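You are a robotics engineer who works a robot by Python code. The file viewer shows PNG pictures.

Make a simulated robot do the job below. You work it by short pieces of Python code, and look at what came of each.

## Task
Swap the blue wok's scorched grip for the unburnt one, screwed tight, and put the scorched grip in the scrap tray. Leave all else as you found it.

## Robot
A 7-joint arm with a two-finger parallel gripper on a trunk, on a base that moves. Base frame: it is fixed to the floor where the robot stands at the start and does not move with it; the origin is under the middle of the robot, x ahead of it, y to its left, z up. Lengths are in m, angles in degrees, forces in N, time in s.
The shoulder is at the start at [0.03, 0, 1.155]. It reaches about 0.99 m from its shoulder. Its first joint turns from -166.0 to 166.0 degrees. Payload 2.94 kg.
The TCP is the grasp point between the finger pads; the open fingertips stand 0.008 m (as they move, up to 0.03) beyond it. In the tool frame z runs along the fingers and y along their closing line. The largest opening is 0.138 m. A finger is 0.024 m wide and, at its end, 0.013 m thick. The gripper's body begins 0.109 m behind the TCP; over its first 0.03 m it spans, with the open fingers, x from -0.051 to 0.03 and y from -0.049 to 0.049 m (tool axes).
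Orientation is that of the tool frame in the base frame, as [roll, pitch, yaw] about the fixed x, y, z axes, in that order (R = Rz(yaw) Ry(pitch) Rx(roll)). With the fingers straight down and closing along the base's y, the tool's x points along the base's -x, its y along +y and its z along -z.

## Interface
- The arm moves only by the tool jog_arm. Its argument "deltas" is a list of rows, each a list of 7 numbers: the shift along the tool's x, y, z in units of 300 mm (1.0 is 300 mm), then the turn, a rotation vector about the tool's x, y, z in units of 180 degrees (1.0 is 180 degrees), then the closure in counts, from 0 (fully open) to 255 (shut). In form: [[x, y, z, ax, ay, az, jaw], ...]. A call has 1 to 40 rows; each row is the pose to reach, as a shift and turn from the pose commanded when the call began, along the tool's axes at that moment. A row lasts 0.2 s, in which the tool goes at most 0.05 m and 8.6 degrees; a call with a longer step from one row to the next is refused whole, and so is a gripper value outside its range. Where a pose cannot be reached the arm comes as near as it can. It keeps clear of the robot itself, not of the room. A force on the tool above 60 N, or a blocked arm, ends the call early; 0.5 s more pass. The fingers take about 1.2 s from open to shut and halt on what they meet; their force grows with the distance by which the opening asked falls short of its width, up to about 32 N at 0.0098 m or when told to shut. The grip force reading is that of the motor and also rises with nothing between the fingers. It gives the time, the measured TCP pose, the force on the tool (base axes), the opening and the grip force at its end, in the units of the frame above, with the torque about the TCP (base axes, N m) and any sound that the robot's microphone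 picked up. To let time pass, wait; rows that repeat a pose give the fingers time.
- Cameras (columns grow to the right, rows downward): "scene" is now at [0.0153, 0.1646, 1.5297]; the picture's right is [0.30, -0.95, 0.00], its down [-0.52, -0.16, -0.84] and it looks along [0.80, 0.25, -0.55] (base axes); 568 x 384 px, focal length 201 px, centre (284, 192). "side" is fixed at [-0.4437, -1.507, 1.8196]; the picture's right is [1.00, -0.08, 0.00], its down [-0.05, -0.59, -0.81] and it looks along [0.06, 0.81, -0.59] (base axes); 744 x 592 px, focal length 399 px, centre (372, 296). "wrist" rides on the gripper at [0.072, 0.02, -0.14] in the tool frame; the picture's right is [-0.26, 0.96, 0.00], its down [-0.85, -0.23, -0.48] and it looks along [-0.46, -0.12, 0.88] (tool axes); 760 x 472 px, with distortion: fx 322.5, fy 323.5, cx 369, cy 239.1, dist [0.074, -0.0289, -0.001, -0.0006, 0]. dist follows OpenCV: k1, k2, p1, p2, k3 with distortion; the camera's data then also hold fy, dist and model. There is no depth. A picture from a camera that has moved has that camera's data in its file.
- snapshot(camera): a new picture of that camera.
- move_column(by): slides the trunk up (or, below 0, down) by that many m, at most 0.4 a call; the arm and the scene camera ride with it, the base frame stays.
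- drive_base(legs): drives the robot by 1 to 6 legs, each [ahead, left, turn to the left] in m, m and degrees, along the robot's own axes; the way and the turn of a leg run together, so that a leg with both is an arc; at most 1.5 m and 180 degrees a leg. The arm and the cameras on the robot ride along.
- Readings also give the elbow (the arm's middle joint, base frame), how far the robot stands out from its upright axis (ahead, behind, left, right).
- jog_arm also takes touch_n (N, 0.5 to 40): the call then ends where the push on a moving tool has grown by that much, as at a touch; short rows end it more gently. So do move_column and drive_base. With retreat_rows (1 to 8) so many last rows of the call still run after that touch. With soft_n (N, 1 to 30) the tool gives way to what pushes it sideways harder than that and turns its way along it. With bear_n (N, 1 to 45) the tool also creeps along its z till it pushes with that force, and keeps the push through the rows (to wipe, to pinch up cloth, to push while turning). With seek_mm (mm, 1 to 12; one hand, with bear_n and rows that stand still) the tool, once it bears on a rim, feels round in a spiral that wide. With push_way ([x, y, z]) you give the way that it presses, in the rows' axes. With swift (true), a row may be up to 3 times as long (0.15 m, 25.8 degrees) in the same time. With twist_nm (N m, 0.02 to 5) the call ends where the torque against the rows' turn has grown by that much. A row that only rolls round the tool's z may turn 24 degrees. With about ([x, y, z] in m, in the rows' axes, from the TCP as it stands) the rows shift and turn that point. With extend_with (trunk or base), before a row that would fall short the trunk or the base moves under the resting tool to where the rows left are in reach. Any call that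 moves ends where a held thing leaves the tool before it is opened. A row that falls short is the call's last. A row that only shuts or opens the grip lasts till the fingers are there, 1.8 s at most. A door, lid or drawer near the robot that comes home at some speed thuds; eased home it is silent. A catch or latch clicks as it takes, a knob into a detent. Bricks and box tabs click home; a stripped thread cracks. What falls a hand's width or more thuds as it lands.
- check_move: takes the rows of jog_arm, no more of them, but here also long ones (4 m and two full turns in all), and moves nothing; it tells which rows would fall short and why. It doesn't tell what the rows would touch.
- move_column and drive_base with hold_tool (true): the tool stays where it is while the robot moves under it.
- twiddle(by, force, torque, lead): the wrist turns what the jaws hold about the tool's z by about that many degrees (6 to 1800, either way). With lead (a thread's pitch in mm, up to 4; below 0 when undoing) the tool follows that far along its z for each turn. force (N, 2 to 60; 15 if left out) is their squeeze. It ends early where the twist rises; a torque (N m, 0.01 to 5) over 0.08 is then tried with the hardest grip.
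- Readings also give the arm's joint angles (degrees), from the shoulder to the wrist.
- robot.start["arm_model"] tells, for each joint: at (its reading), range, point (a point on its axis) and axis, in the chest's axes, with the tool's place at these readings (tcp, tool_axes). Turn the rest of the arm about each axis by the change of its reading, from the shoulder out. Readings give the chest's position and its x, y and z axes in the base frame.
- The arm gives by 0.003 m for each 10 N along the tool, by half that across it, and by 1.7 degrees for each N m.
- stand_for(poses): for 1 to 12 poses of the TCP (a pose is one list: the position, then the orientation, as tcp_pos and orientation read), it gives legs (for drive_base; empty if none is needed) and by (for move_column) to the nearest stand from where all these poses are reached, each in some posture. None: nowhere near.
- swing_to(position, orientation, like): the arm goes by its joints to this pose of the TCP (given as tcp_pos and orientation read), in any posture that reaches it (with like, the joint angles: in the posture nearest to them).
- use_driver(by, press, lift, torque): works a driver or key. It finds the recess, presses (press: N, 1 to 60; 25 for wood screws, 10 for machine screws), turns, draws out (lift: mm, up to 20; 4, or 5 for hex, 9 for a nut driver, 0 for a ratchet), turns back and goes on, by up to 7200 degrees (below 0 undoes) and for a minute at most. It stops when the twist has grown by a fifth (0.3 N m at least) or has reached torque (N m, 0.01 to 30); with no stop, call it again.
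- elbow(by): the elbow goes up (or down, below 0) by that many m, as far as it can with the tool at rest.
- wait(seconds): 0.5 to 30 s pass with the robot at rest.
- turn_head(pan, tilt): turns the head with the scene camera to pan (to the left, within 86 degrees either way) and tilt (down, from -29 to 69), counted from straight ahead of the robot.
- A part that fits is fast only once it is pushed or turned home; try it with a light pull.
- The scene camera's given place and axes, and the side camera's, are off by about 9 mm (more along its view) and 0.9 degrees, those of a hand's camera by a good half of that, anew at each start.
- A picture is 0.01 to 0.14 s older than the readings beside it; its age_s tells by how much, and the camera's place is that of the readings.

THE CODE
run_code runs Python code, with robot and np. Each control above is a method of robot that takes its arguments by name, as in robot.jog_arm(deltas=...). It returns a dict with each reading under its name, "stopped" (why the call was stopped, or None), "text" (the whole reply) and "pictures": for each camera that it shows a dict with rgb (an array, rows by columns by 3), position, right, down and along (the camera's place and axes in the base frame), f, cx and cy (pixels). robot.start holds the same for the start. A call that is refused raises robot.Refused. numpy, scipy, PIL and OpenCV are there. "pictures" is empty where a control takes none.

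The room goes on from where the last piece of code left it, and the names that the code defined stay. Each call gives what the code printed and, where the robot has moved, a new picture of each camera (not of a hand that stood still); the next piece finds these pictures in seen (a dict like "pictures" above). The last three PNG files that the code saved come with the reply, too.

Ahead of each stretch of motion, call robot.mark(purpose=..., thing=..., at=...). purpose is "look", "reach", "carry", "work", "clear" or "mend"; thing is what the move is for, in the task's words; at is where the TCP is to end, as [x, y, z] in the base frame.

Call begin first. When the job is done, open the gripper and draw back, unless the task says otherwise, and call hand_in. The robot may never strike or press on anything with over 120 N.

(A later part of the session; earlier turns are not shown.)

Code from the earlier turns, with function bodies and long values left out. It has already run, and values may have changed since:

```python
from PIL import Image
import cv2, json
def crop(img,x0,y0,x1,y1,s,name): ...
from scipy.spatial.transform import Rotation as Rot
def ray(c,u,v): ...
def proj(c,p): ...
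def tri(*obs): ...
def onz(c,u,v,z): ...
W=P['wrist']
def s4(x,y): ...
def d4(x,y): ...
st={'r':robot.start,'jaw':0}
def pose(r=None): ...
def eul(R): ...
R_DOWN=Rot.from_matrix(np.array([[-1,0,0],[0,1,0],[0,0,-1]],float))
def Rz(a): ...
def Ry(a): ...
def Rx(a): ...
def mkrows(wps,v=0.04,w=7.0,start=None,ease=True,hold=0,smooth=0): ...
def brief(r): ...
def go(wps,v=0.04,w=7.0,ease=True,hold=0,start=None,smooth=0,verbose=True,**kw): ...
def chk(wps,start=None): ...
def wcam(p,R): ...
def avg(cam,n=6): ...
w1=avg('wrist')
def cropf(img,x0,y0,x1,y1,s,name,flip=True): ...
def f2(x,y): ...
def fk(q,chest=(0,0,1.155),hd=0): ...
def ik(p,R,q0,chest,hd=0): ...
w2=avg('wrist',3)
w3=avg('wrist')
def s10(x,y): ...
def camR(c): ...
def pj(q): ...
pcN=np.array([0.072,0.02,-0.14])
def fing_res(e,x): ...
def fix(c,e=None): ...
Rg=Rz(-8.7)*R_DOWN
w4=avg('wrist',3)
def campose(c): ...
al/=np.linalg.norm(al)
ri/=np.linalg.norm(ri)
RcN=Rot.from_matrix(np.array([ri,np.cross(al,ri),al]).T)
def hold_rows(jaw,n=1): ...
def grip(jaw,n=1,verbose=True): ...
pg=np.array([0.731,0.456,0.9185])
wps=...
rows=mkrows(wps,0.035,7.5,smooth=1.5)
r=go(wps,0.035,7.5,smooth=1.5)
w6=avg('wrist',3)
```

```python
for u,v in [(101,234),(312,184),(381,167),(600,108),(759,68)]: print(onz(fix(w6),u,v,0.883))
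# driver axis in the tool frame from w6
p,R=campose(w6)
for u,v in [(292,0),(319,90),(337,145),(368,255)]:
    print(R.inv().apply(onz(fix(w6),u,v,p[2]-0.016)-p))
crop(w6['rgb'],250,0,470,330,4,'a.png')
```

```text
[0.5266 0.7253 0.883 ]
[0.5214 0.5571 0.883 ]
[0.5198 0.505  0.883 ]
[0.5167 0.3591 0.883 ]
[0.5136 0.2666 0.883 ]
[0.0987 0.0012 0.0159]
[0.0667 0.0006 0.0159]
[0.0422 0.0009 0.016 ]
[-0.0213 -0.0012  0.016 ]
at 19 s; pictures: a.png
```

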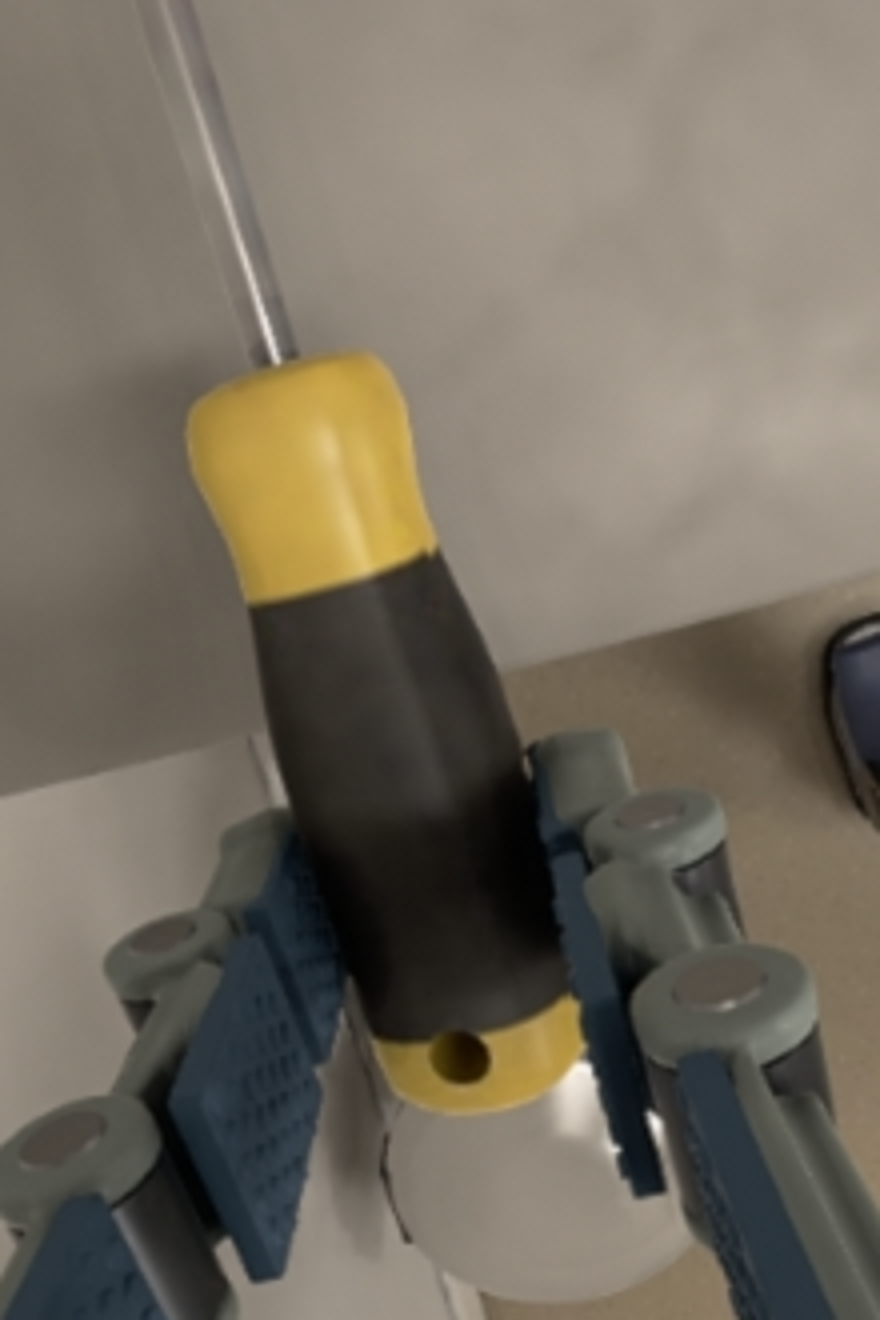

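```python
R_E=Rz(180)*R_DOWN
r=go([((0.530,0.52,0.925),R_E,255)],v=0.02,verbose=False);brief(r)
r=go([((0.530,0.52,0.912),R_E,255)],v=0.003,ease=False,touch_n=2,verbose=True)
def swing(p0,z_end,x_end,rev=False,jaw=170,jaw_end=None):
    wps=[]
    for th in np.linspace(0,90,7):
        t=np.radians(th)
        z=p0[2]+0.029*(np.cos(t)-1)+0.012*np.sin(t)
        zE=p0[2]-0.029+0.012
        z+=(z_end-zE)*th/90+0.002*np.sin(2*t)
        wps.append((np.array([p0[0]+(x_end-p0[0])*th/90,p0[1],z]),Ry(-th)*R_E,jaw))
    return wps[::-1][1:] if rev else wps[1:]
p,R=pose()
wps=swing(p,p[2]-0.015,0.526)
for a in wps:print(a[0])
chk(wps)
```

```text
{'t': 20.8, 'stopped': None, 'tcp_pos': [0.5317, 0.5208, 0.9256], 'orientation': [179.9, -0.3, 0.1], 'contact_force': [-0.5, 0.0, -1.0], 'moment': [0.0, 0.03, -0.04], 'grip_width': 0.0331, 'grasp_force': 31.7, 'joint angles': [-23.0, 47.0, 36.2, 90.0, -32.7, 53.9, -109.8], 'robot x, y, heading': [0.128, 0.1161, 0.0], 'chest position': [0.1286, 0.1164, 1.1544]}
t: 22.3
tcp_pos: [0.5302, 0.5192, 0.9158]
orientation: [179.8, -0.2, 0.1]
contact_force: [-0.2, -1.0, 0.9]
moment: [-0.01, 0.06, 0.02]
grip_width: 0.0331
grasp_force: 32.3
joint angles: [-23.2, 47.6, 35.8, 90.5, -33.2, 52.8, -109.4]
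elbow: [0.4128, 0.2482, 1.3783]
joints allow a turn about the tool's z of: [340.0, -80.0]
trunk travel left (down, up): [-0.375, 0.079]
robot x, y, heading: [0.128, 0.1161, 0.0]
stands out: [0.498, 0.283, 0.452, 0.283]
chest position: [0.1286, 0.1163, 1.1544]
chest axes: [[1.0, 0.0, 0.0], [0.0, 1.0, 0.0001], [0.0, -0.0001, 1.0]]
head pan, tilt: [17.3, 33.0]
stopped in row 5: the force on the tool changed by as much as was asked; the commanded pose now lies on the row's line, as far along as the tool got
[0.5295 0.5192 0.9193]
[0.5288 0.5192 0.9203]
[0.5281 0.5192 0.9188]
[0.5274 0.5192 0.9148]
[0.5267 0.5192 0.9086]
[0.526  0.5192 0.9008]
every row is in reach
at 22 s; pictures: scene, wrist, side
```

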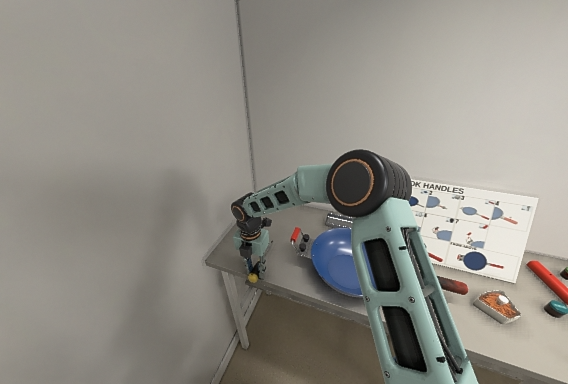

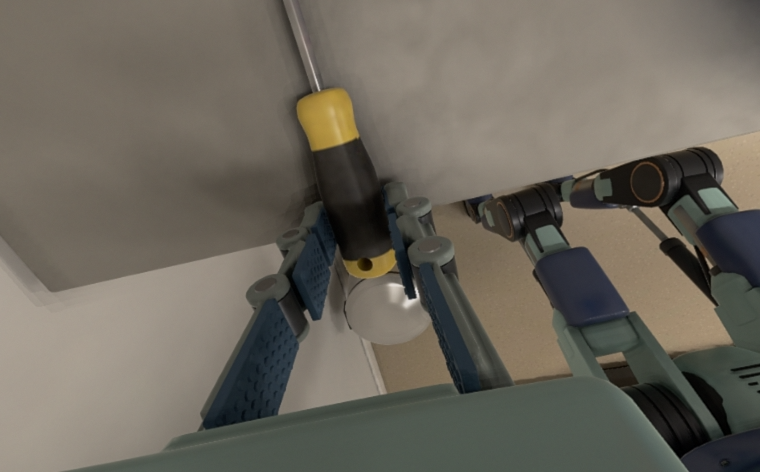

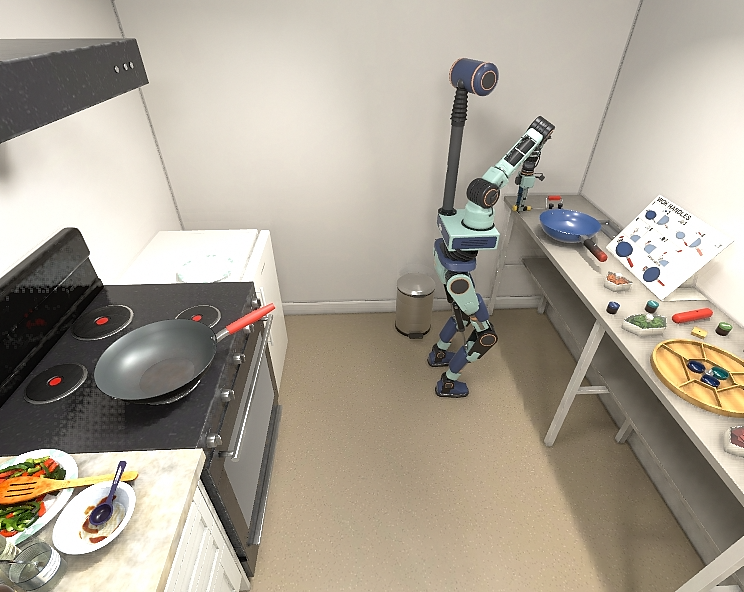

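```python
EDGE_TOP=pose()
w7=avg('wrist',3)
robot.mark(purpose='reach',thing='the screwdriver, from behind',at=[0.526,0.5192,0.9015])
r=grip(160)
w8=avg('wrist',3)
d=np.abs(w8['rgb'].astype(float)-w7['rgb'])[0:150,270:380].mean();print('change near the driver',d)
if d<8:
    p,R=pose()
    wps=swing(p,0.9015,0.526,jaw=160)
    r=go(wps,0.02,6.0)
    w9=avg('wrist',4)
Image.fromarray(np.hstack([w7['rgb'][:320,230:480],w8['rgb'][:320,230:480]])).resize((1500,960),Image.BICUBIC).save('a.png')
```

```text
{'t': 22.9, 'stopped': None, 'tcp_pos': [0.5301, 0.5193, 0.9157], 'orientation': [-179.7, -0.1, 0.1], 'contact_force': [-0.7, -0.7, 0.4], 'moment': [0.01, 0.01, 0.0], 'grip_width': 0.0508, 'grasp_force': 0.1, 'joint angles': [-22.8, 47.5, 36.0, 90.9, -33.0, 52.3, -109.7], 'robot x, y, heading': [0.128, 0.1161, 0.0], 'chest position': [0.1286, 0.1165, 1.1544]}
change near the driver 1.6866868686868688
t: 26.7
tcp_pos: [0.526, 0.5189, 0.9025]
orientation: [147.8, -89.7, 31.9]
contact_force: [0.2, -0.9, 0.8]
moment: [-0.01, 0.01, -0.01]
grip_width: 0.0514
grasp_force: 0.2
joint angles: [-82.6, 69.8, -6.3, 105.2, -98.7, 83.1, -4.3]
elbow: [0.206, 0.4601, 1.2467]
joints allow a turn about the tool's z of: [190.0, -160.0]
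trunk travel left (down, up): [-0.375, 0.079]
robot x, y, heading: [0.128, 0.1161, 0.0]
stands out: [0.427, 0.283, 0.451, 0.283]
chest position: [0.1286, 0.1163, 1.1544]
chest axes: [[1.0, 0.0, 0.0], [0.0, 1.0, 0.0001], [0.0, -0.0001, 1.0]]
head pan, tilt: [17.3, 33.0]
at 27 s; pictures: scene, wrist, side, a.png
```

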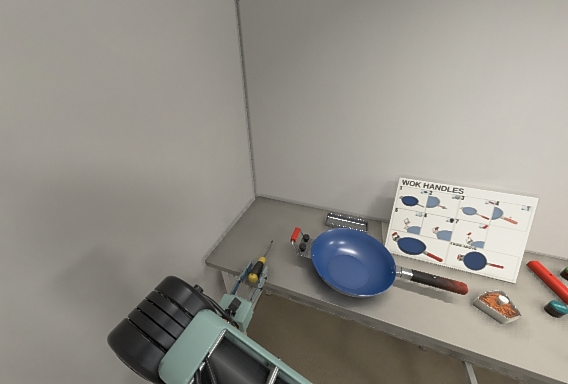

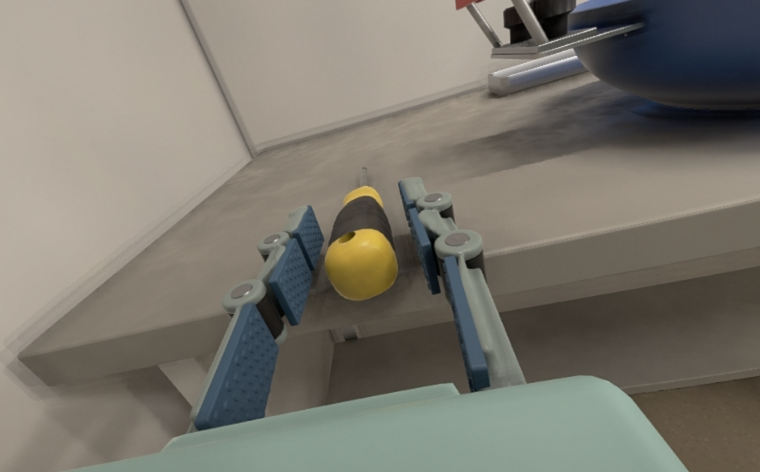

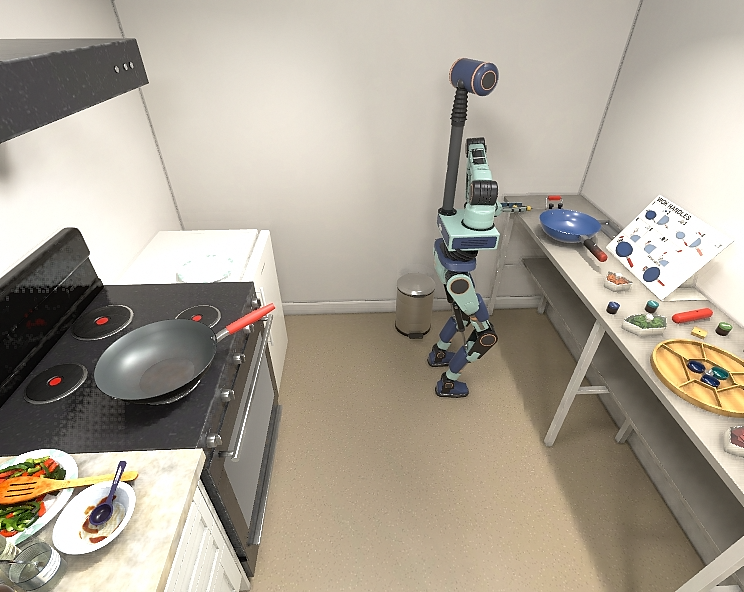

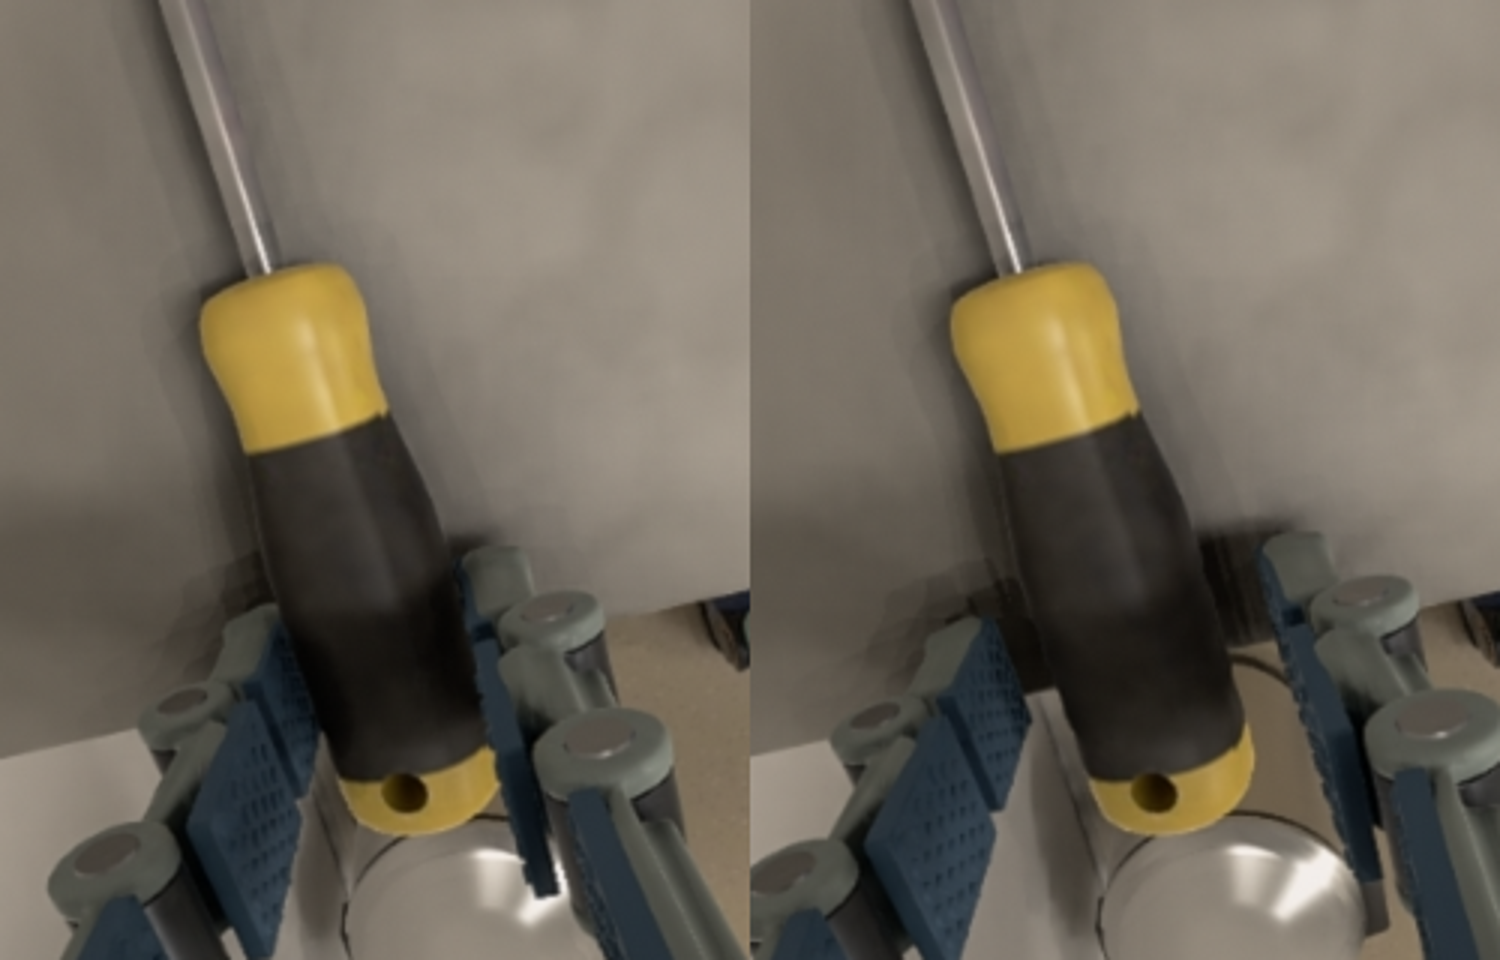

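```python
s9=avg('scene',4);d9=avg('side',4)
crop(w9['rgb'],310,150,420,310,7,'a.png')
crop(s9['rgb'],225,228,295,308,12,'b.png')
crop(d9['rgb'],495,190,575,225,16,'c.png')
print(tri((fix(w8),365,264.3),(fix(w9),346,238)))
print(campose(w8)[0],campose(w9)[0],campose(w9)[1].as_matrix())
```

```text
(array([0.5104, 0.5228, 0.9109]), [0.0009, 0.0009])
[0.5303 0.5194 0.9152] [0.5247 0.52   0.9033] [[ 0.0028 -0.0083  1.    ]
 [ 0.0011 -1.     -0.0083]
 [ 1.      0.0011 -0.0028]]
at 27 s; pictures: a.png, b.png, c.png
```

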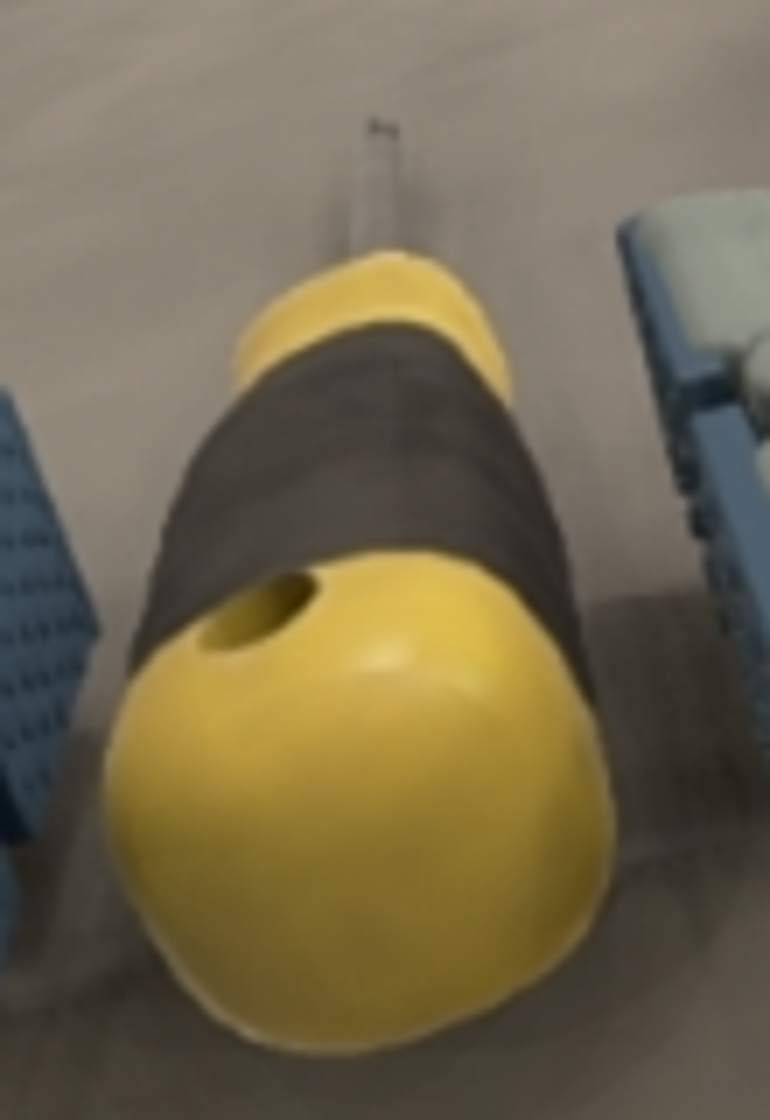

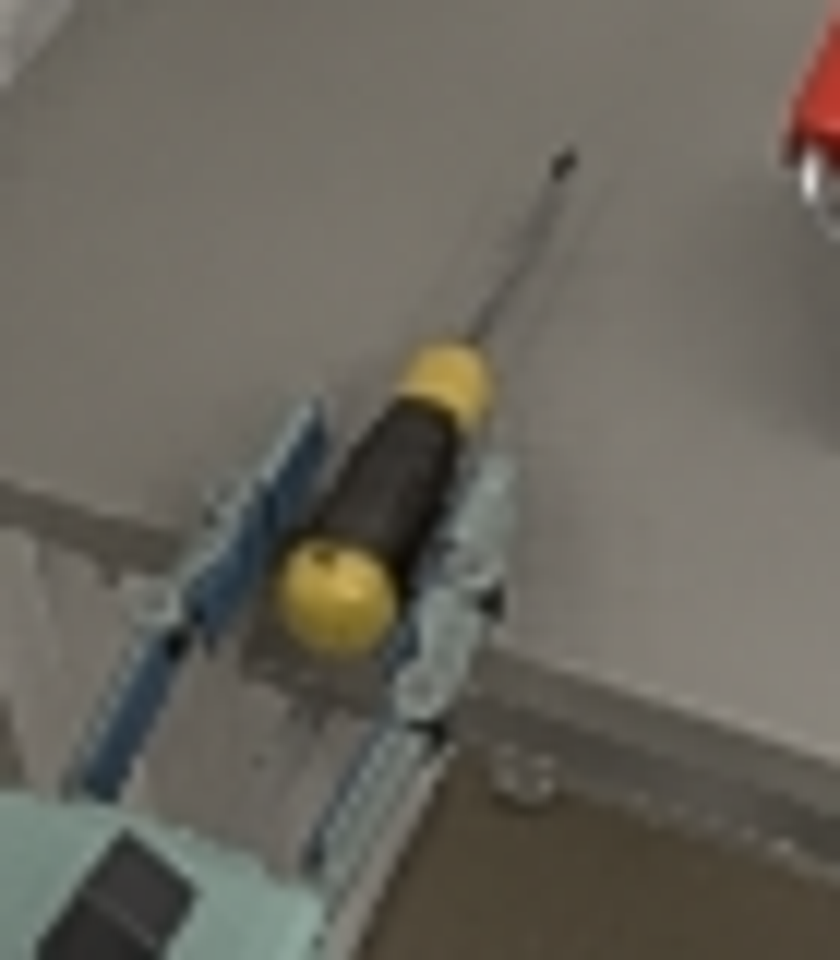

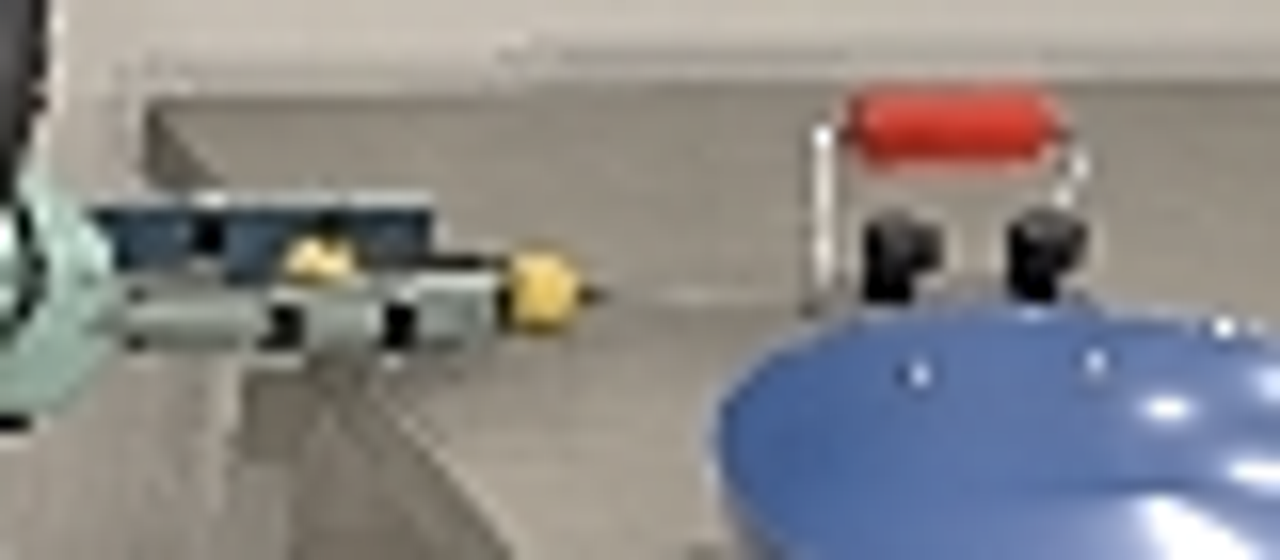

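```python
def onx(c,u,v,x):
    o,d=ray(c,u,v);return o+d*(x-o[0])/d[0]
c=fix(w9)
print([onx(c,361.4,264.5,x) for x in (0.505,0.510,0.515)])
print([onx(c,310+382/7,150+140/7,x) for x in (0.675,0.683,0.69)])
print('collar top',[onx(c,310+390/7,150+252/7,x) for x in (0.59,0.595)],'collar sides',onx(c,310+235/7,150+370/7,0.592),onx(c,310+512/7,150+385/7,0.592))
print([onz(fix(w8),u,v,0.898) for u,v in [(290,0),(316.5,90)]])
print('edge',tri((fix(w9),18,356),(fix(w8),51,292),(fix(w6),101,234)))
```

```text
[array([0.505 , 0.5199, 0.8988]), array([0.51  , 0.5208, 0.8957]), array([0.515 , 0.5218, 0.8926])]
[array([0.675 , 0.5196, 0.8922]), array([0.683 , 0.5202, 0.8899]), array([0.69  , 0.5208, 0.888 ])]
collar top [array([0.59  , 0.5154, 0.9056]), array([0.595 , 0.5158, 0.9039])] collar sides [0.592  0.5337 0.8973] [0.592  0.5075 0.8883]
[array([0.6296, 0.5194, 0.898 ]), array([0.5973, 0.5202, 0.898 ])]
edge (array([0.5255, 0.7309, 0.8801]), [0.0016, 0.0009, 0.0019])
at 27 s; pictures: none, as the robot has not moved
```

```python
R_B=Ry(-87.1)*R_E
r=go([((0.526,0.520,0.8980),R_B,172)],v=0.003,w=1.5,ease=False,touch_n=3,verbose=False);brief(r)
r=grip(255)
EDGE_BEH=pose()
w10=avg('wrist',4)
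crop(w10['rgb'],310,140,420,310,7,'a.png')
print(campose(w10)[0],campose(w10)[1].as_matrix())
```

```text
{'t': 27.5, 'stopped': None, 'tcp_pos': [0.5251, 0.5206, 0.8968], 'orientation': [178.6, -87.2, 1.4], 'contact_force': [0.0, 0.1, 0.3], 'moment': [0.0, 0.02, 0.02], 'grip_width': 0.0442, 'grasp_force': 0.0, 'joint angles': [-82.0, 68.6, -5.7, 106.2, -99.4, 81.1, -4.4], 'robot x, y, heading': [0.128, 0.1161, 0.0], 'chest position': [0.1286, 0.1164, 1.1544]}
{'t': 28.3, 'stopped': None, 'tcp_pos': [0.5251, 0.5205, 0.8969], 'orientation': [178.8, -87.2, 1.1], 'contact_force': [-0.7, -0.1, 0.1], 'moment': [0.01, -0.02, -0.01], 'grip_width': 0.0332, 'grasp_force': 31.4, 'joint angles': [-82.0, 68.6, -5.7, 106.2, -99.4, 81.1, -4.4], 'robot x, y, heading': [0.128, 0.1161, 0.0], 'chest position': [0.1286, 0.1164, 1.1544]}
[0.5254 0.5205 0.8978] [[ 0.0483  0.0004  0.9988]
 [-0.0002 -1.      0.0004]
 [ 0.9988 -0.0002 -0.0483]]
at 28 s; pictures: scene, wrist, side, a.png
```

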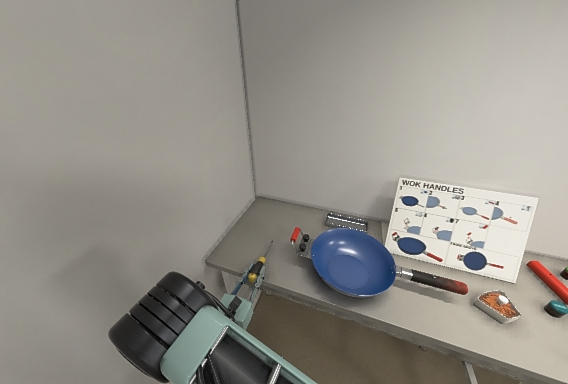

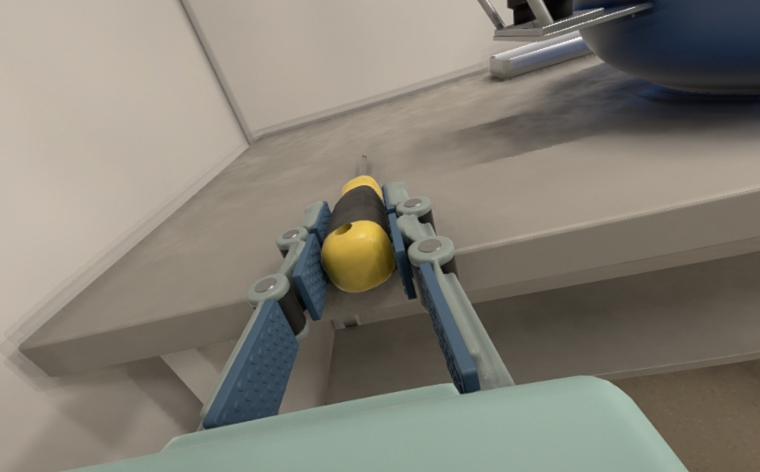

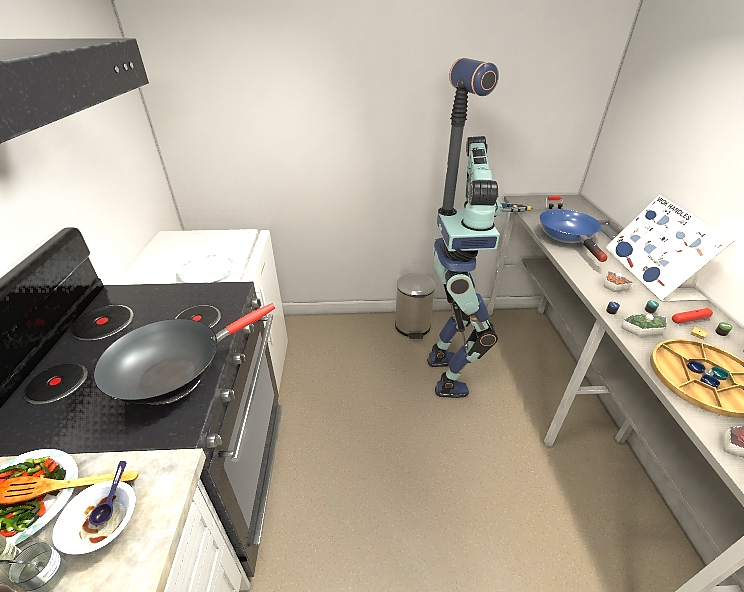

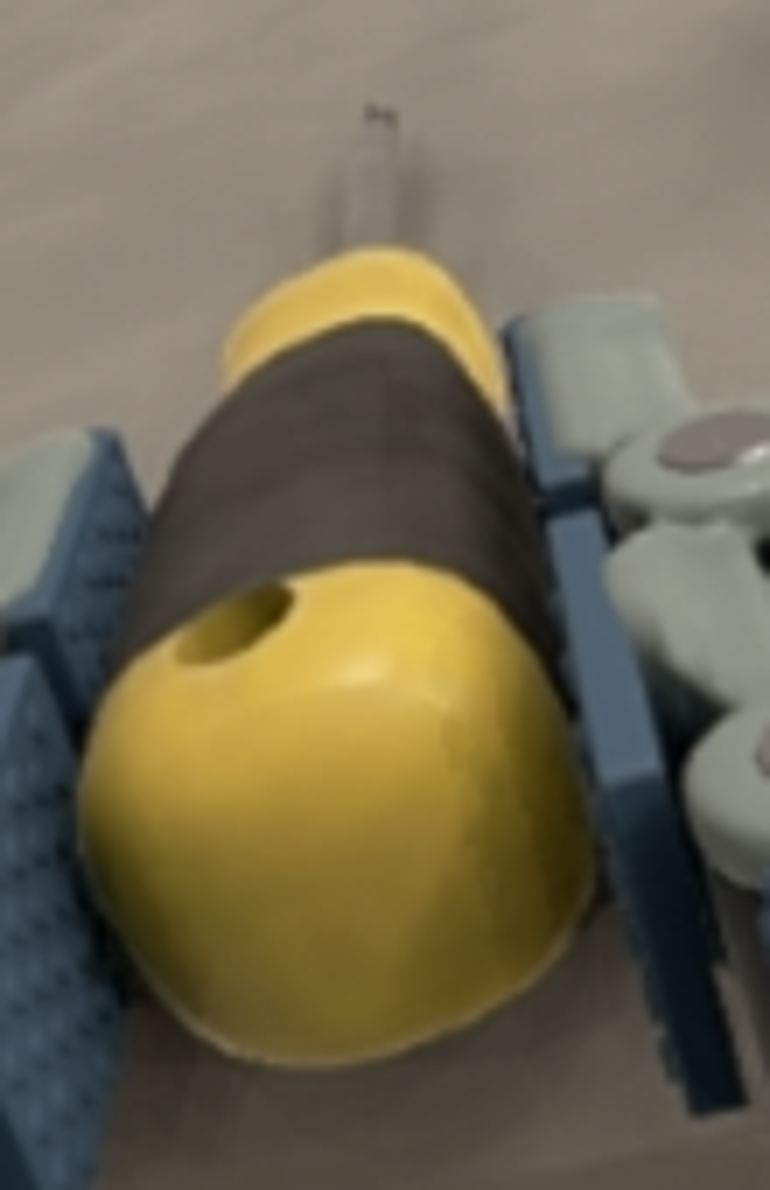

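```python
TIP=np.array([-0.001,0,0.172])
def unwrap(rows):
    prev=np.zeros(3)
    for r_ in rows:
        v=np.array(r_[3:6]);n=np.linalg.norm(v)
        if n>1e-6:
            alt=v*(1-2/n)
            if np.linalg.norm(alt-prev)<np.linalg.norm(v-prev): v=alt
        r_[3:6]=[float(a) for a in v];prev=v
    return rows
_mk=mkrows
def mkrows(*a,**k): return unwrap(_mk(*a,**k))
def safe_go(wps,v=0.04,w=7.0,smooth=0,**kw):
    rows=mkrows(wps,v,w,smooth=smooth);t=robot.check_move(deltas=rows)['text'];print(len(rows),t)
    if 'every row is in reach' not in t: raise Exception('not in reach')
    return go(wps,v,w,smooth=smooth,**kw)
def RR(th,psi): return Ry(-th)*Rz(psi)*R_DOWN
wps=[((0.52,0.52,0.96),RR(87,180),255),((0.53,0.48,1.10),RR(65,170),255),((0.57,0.33,1.22),RR(35,140),255),((0.62,0.12,1.26),RR(10,105),255),((0.637,-0.045,1.24),RR(0,90),255)]
for a in wps: print(a[0]+a[1].apply(TIP))
robot.mark(purpose='carry',thing="the screwdriver, to the scorched grip's screw",at=[0.637,-0.047,1.16])
r=safe_go(wps,0.04,7,smooth=2)
w11=avg('wrist',4);s11=avg('scene',4);d11=avg('side',4)
Image.fromarray(w11['rgb']).resize((1520,944),Image.BICUBIC).save('a.png')
```

```text
[0.6917 0.52   0.95  ]
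[0.6855 0.4802 1.0264]
[0.668  0.3306 1.0787]
[0.6496 0.121  1.0906]
[ 0.637 -0.044  1.068]
24 would fall short: row 10 (row 10: the arm would meet the robot's body; short by 0.022 m and 5.0 degrees; another posture of the arm reaches the last pose; with extend_with the robot looks for a place from which the rows are in reach)
Traceback (most recent call last):
  File "code24", line 22, in <module>
    r=safe_go(wps,0.04,7,smooth=2)
  File "code24", line 16, in safe_go
    if 'every row is in reach' not in t: raise Exception('not in reach')
                                         ^^^^^^^^^^^^^^^^^^^^^^^^^^^^^^^
Exception: not in reach
at 28 s; pictures: scene, wrist, side
```

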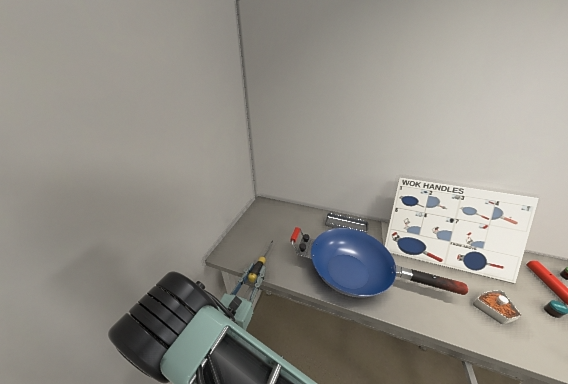

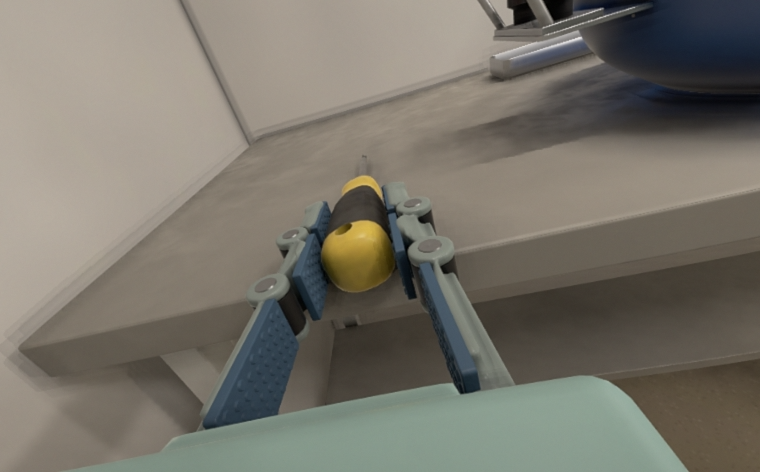

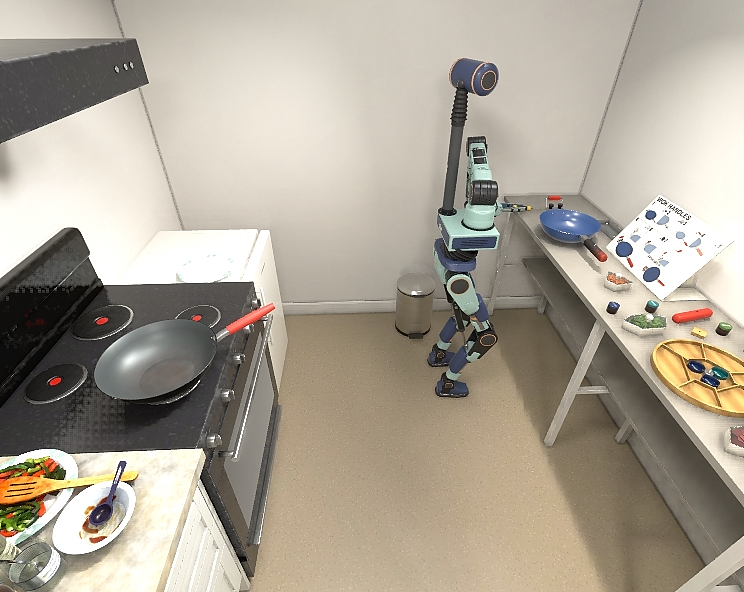

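```python
wps=[((0.535,0.52,0.96),RR(85,180),255),((0.61,0.53,1.10),RR(58,170),255),((0.67,0.42,1.22),RR(28,140),255),((0.67,0.15,1.26),RR(8,105),255),((0.637,-0.045,1.24),RR(0,90),255)]
for a in wps: print(a[0]+a[1].apply(TIP))
r=safe_go(wps,0.04,7,smooth=2)
w11=avg('wrist',4);s11=avg('scene',4);d11=avg('side',4)
Image.fromarray(w11['rgb']).resize((1520,944),Image.BICUBIC).save('a.png')
```

```text
[0.7063 0.52   0.944 ]
[0.7553 0.5302 1.008 ]
[0.7501 0.4206 1.0678]
[0.6937 0.151  1.0896]
[ 0.637 -0.044  1.068]
26 every row is in reach
t: 34.0
tcp_pos: [0.6418, -0.0435, 1.2402]
orientation: [179.9, 0.0, -89.9]
contact_force: [0.3, 0.0, 0.1]
moment: [-0.02, -0.01, 0.01]
grip_width: 0.0332
grasp_force: 32.1
joint angles: [6.6, 21.0, -17.1, 69.8, 6.1, 90.0, -112.8]
elbow: [0.3161, 0.0893, 1.4795]
joints allow a turn about the tool's z of: [320.0, -60.0]
trunk travel left (down, up): [-0.375, 0.079]
robot x, y, heading: [0.128, 0.1161, 0.0]
stands out: [0.559, 0.283, 0.283, 0.283]
chest position: [0.1286, 0.1169, 1.1543]
chest axes: [[1.0, 0.0001, -0.0001], [-0.0001, 1.0, -0.0001], [0.0001, 0.0001, 1.0]]
head pan, tilt: [17.3, 33.0]
at 34 s; pictures: scene, wrist, side, a.png
```

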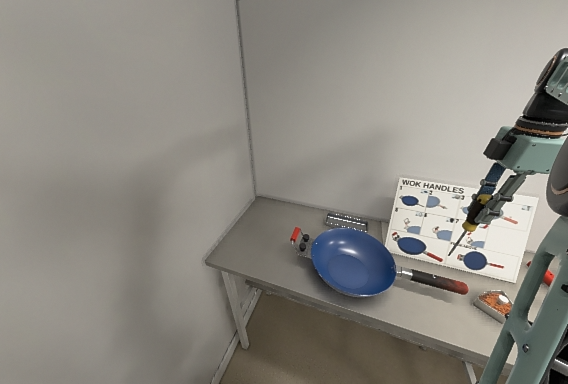

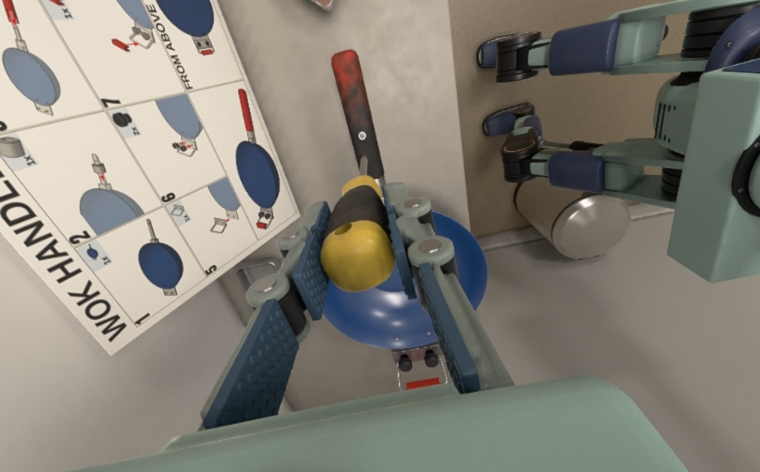

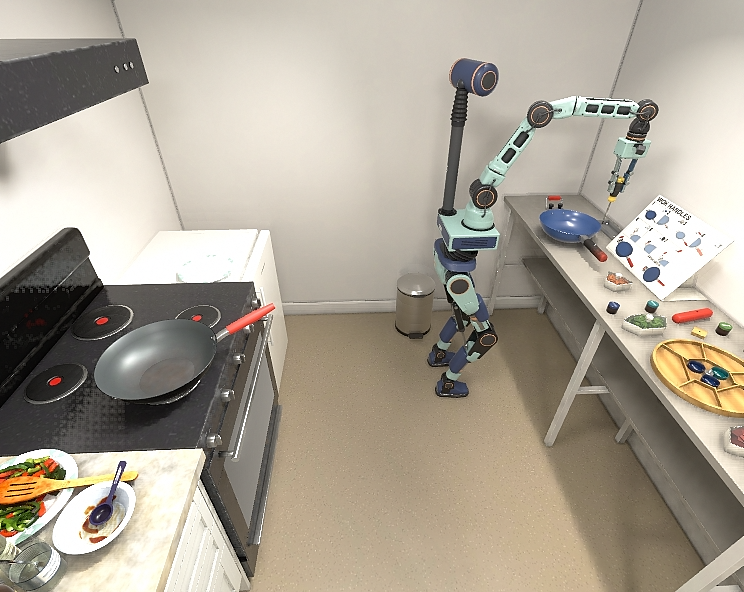

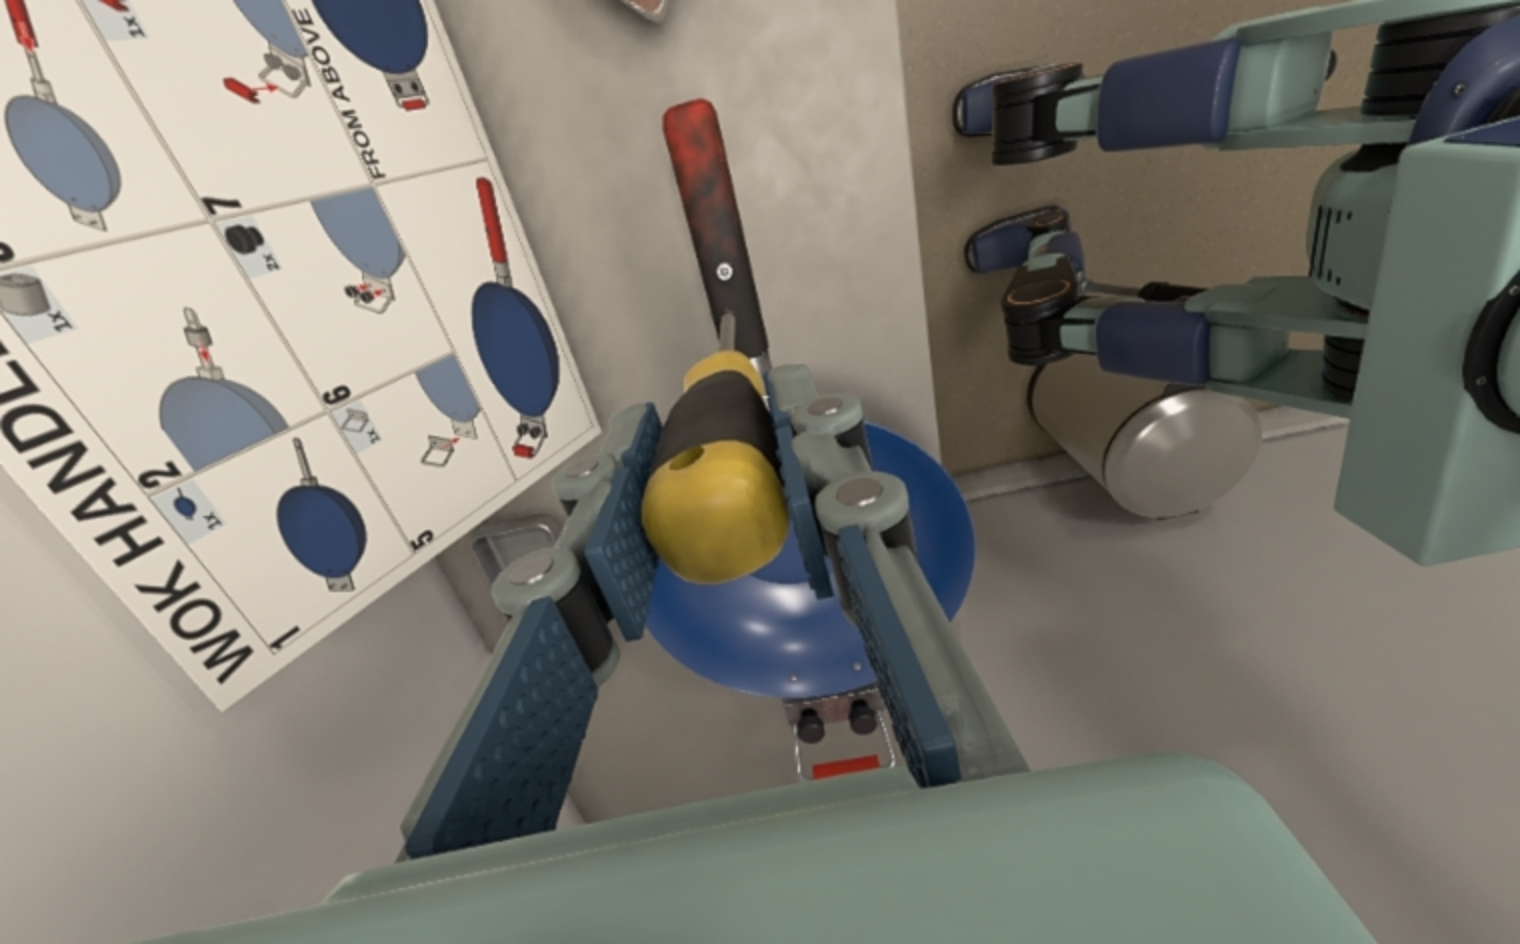

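```python
bl=tri((fix(w2),402,60),(fix(w1),511,138.5),(fix(w11),300.5,214.5));print(bl)
br=tri((fix(w2),27,160),(fix(w1),204,214),(fix(W),374,380.7));print(br)
tl=tri((fix(w2),479,373),(fix(w11),111.5,356));print(tl)
bl,br,tl=bl[0],br[0],tl[0]
ex=(br-bl);LX=np.linalg.norm(ex);ex/=LX;ey=tl-bl;ey-=ex*(ey@ex);LY=np.linalg.norm(ey);ey/=LY;print(LX,LY)
def rect(c,o,ex,ey,nx,ny,res):
    X,Y=np.meshgrid(np.arange(nx)*res,np.arange(ny)*res)
    Pw=o+X.reshape(-1,1)*ex+Y.reshape(-1,1)*ey
    q=Pw-c['position'];q=np.stack([q@c['right'],q@c['down'],q@c['along']],1)
    if 'dist' in c: uv=pj(q)
    else: uv=np.stack([q[:,0]/q[:,2]*c['f']+c['cx'],q[:,1]/q[:,2]*c['f']+c['cy']],1)
    bad=(q[:,2]<=0)|(np.hypot(q[:,0],q[:,1])>1.6*q[:,2]);uv[bad]=-100
    uv=(uv-0.5).astype(np.float32).reshape(ny,nx,2)
    return cv2.remap(c['rgb'],uv[...,0],uv[...,1],cv2.INTER_CUBIC)
res_=0.001;nx,ny=int(LX/res_),int(LY/res_)
views={'w1':w1,'w2':w2,'w11':w11,'w3':w3}
RC={k:rect(fix(v),tl,ex,-ey,nx,ny,res_) for k,v in views.items()}
Image.fromarray(np.vstack([np.hstack([RC['w1'],RC['w2']]),np.hstack([RC['w11'],RC['w3']])])).resize((nx*3,ny*3)).save('a.png')
```

```text
(array([0.7854, 0.0717, 0.8834]), [0.0019, 0.0015, 0.0023])
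(array([ 0.7742, -0.3458,  0.8819]), [0.0006, 0.0018, 0.0014])
(array([0.9314, 0.0684, 1.1438]), [0.0002, 0.0002])
0.41763040204391183 0.2984784325106092
at 34 s; pictures: a.png
```

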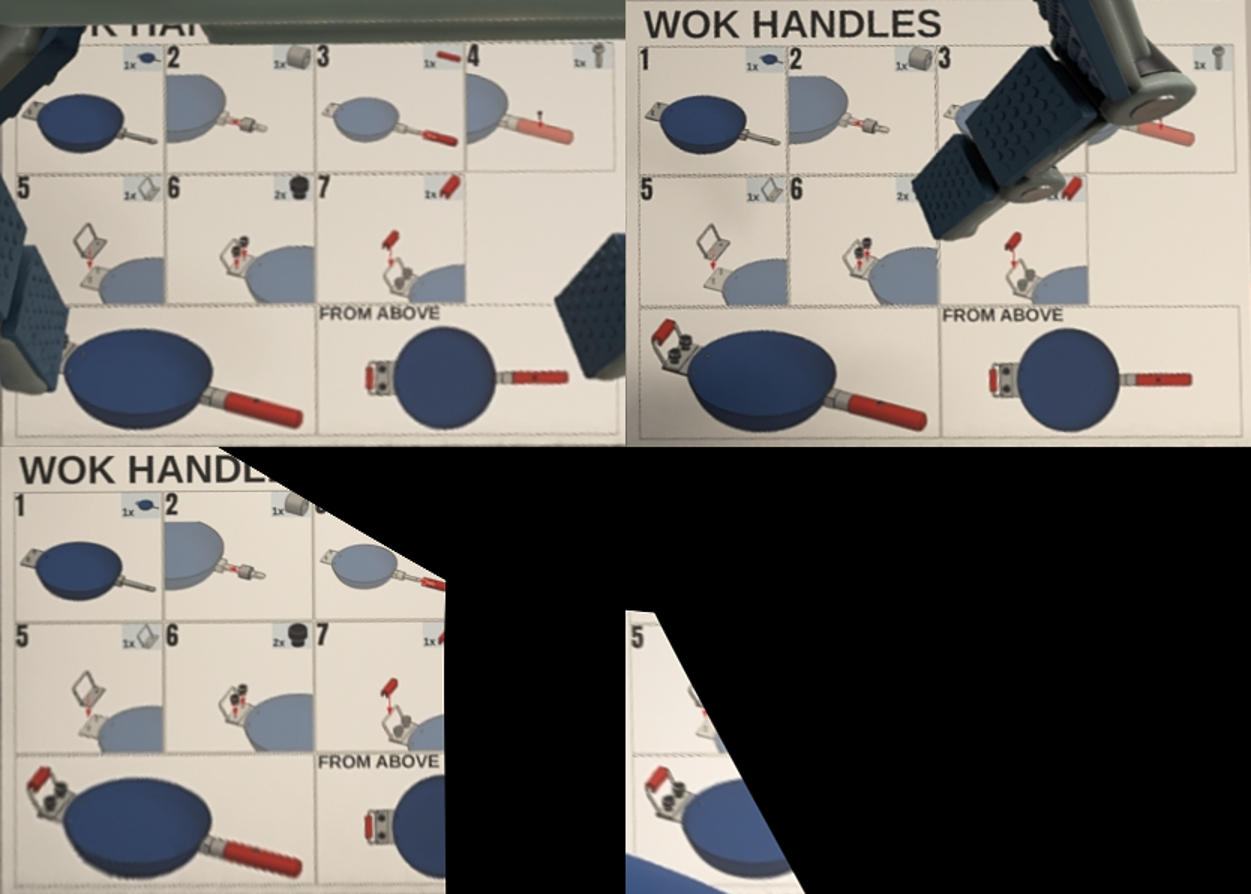

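```python
def gray(a): return cv2.cvtColor(a,cv2.COLOR_RGB2GRAY).astype(np.float32)
def match(A,B,x,y,h=14,sr=8):
    if min(x,y)<h+sr or x>A.shape[1]-h-sr-1 or y>A.shape[0]-h-sr-1: return None
    m=cv2.matchTemplate(B[y-h-sr:y+h+sr+1,x-h-sr:x+h+sr+1],A[y-h:y+h+1,x-h:x+h+1],cv2.TM_CCOEFF_NORMED)
    j,i=np.unravel_index(m.argmax(),m.shape)
    if m.max()<0.88 or i in(0,2*sr) or j in(0,2*sr): return None
    dx=0.5*(m[j,i-1]-m[j,i+1])/(m[j,i-1]-2*m[j,i]+m[j,i+1]);dy=0.5*(m[j-1,i]-m[j+1,i])/(m[j-1,i]-2*m[j,i]+m[j+1,i])
    return x+i-sr+dx,y+j-sr+dy
G={k:cv2.GaussianBlur(gray(v),(0,0),0.8) for k,v in RC.items()}
cands=[(25,75),(90,90),(95,42),(115,42),(160,84),(198,42),(215,42),(290,92),(25,127),(100,127),(115,127),(198,127),(215,127),(298,127),(60,162),(160,168),(260,162),(265,188),(225,210),(270,210),(30,226),(48,245),(140,265),(192,275),(250,253),(335,253),(375,253),(394,40),(372,88),(60,22),(130,22)]
OBS=[] # list of dict view->uv
for x,y in cands:
    best={}
    for ref in ('w2','w1','w11'):
        o={}
        for k in views:
            m=(x,y) if k==ref else match(G[ref],G[k],x,y)
            if m is not None:
                o[k]=proj(fix(views[k]),tl+ex*m[0]*res_-ey*m[1]*res_)[0]
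        if len(o)>len(best):best=o
    if len(best)>=2:OBS.append(best)
print(len(OBS),[len(o) for o in OBS])
crop(w11['rgb'],320,15,400,195,6,'a.png')
crop(w1['rgb'],400,68,440,104,20,'b.png')
crop(s11['rgb'],385,225,485,305,10,'c.png')
```

```text
26 [2, 3, 3, 3, 3, 2, 3, 3, 3, 2, 2, 3, 3, 3, 3, 3, 3, 3, 3, 3, 3, 3, 2, 2, 2, 2]
at 34 s; pictures: a.png, b.png, c.png
```

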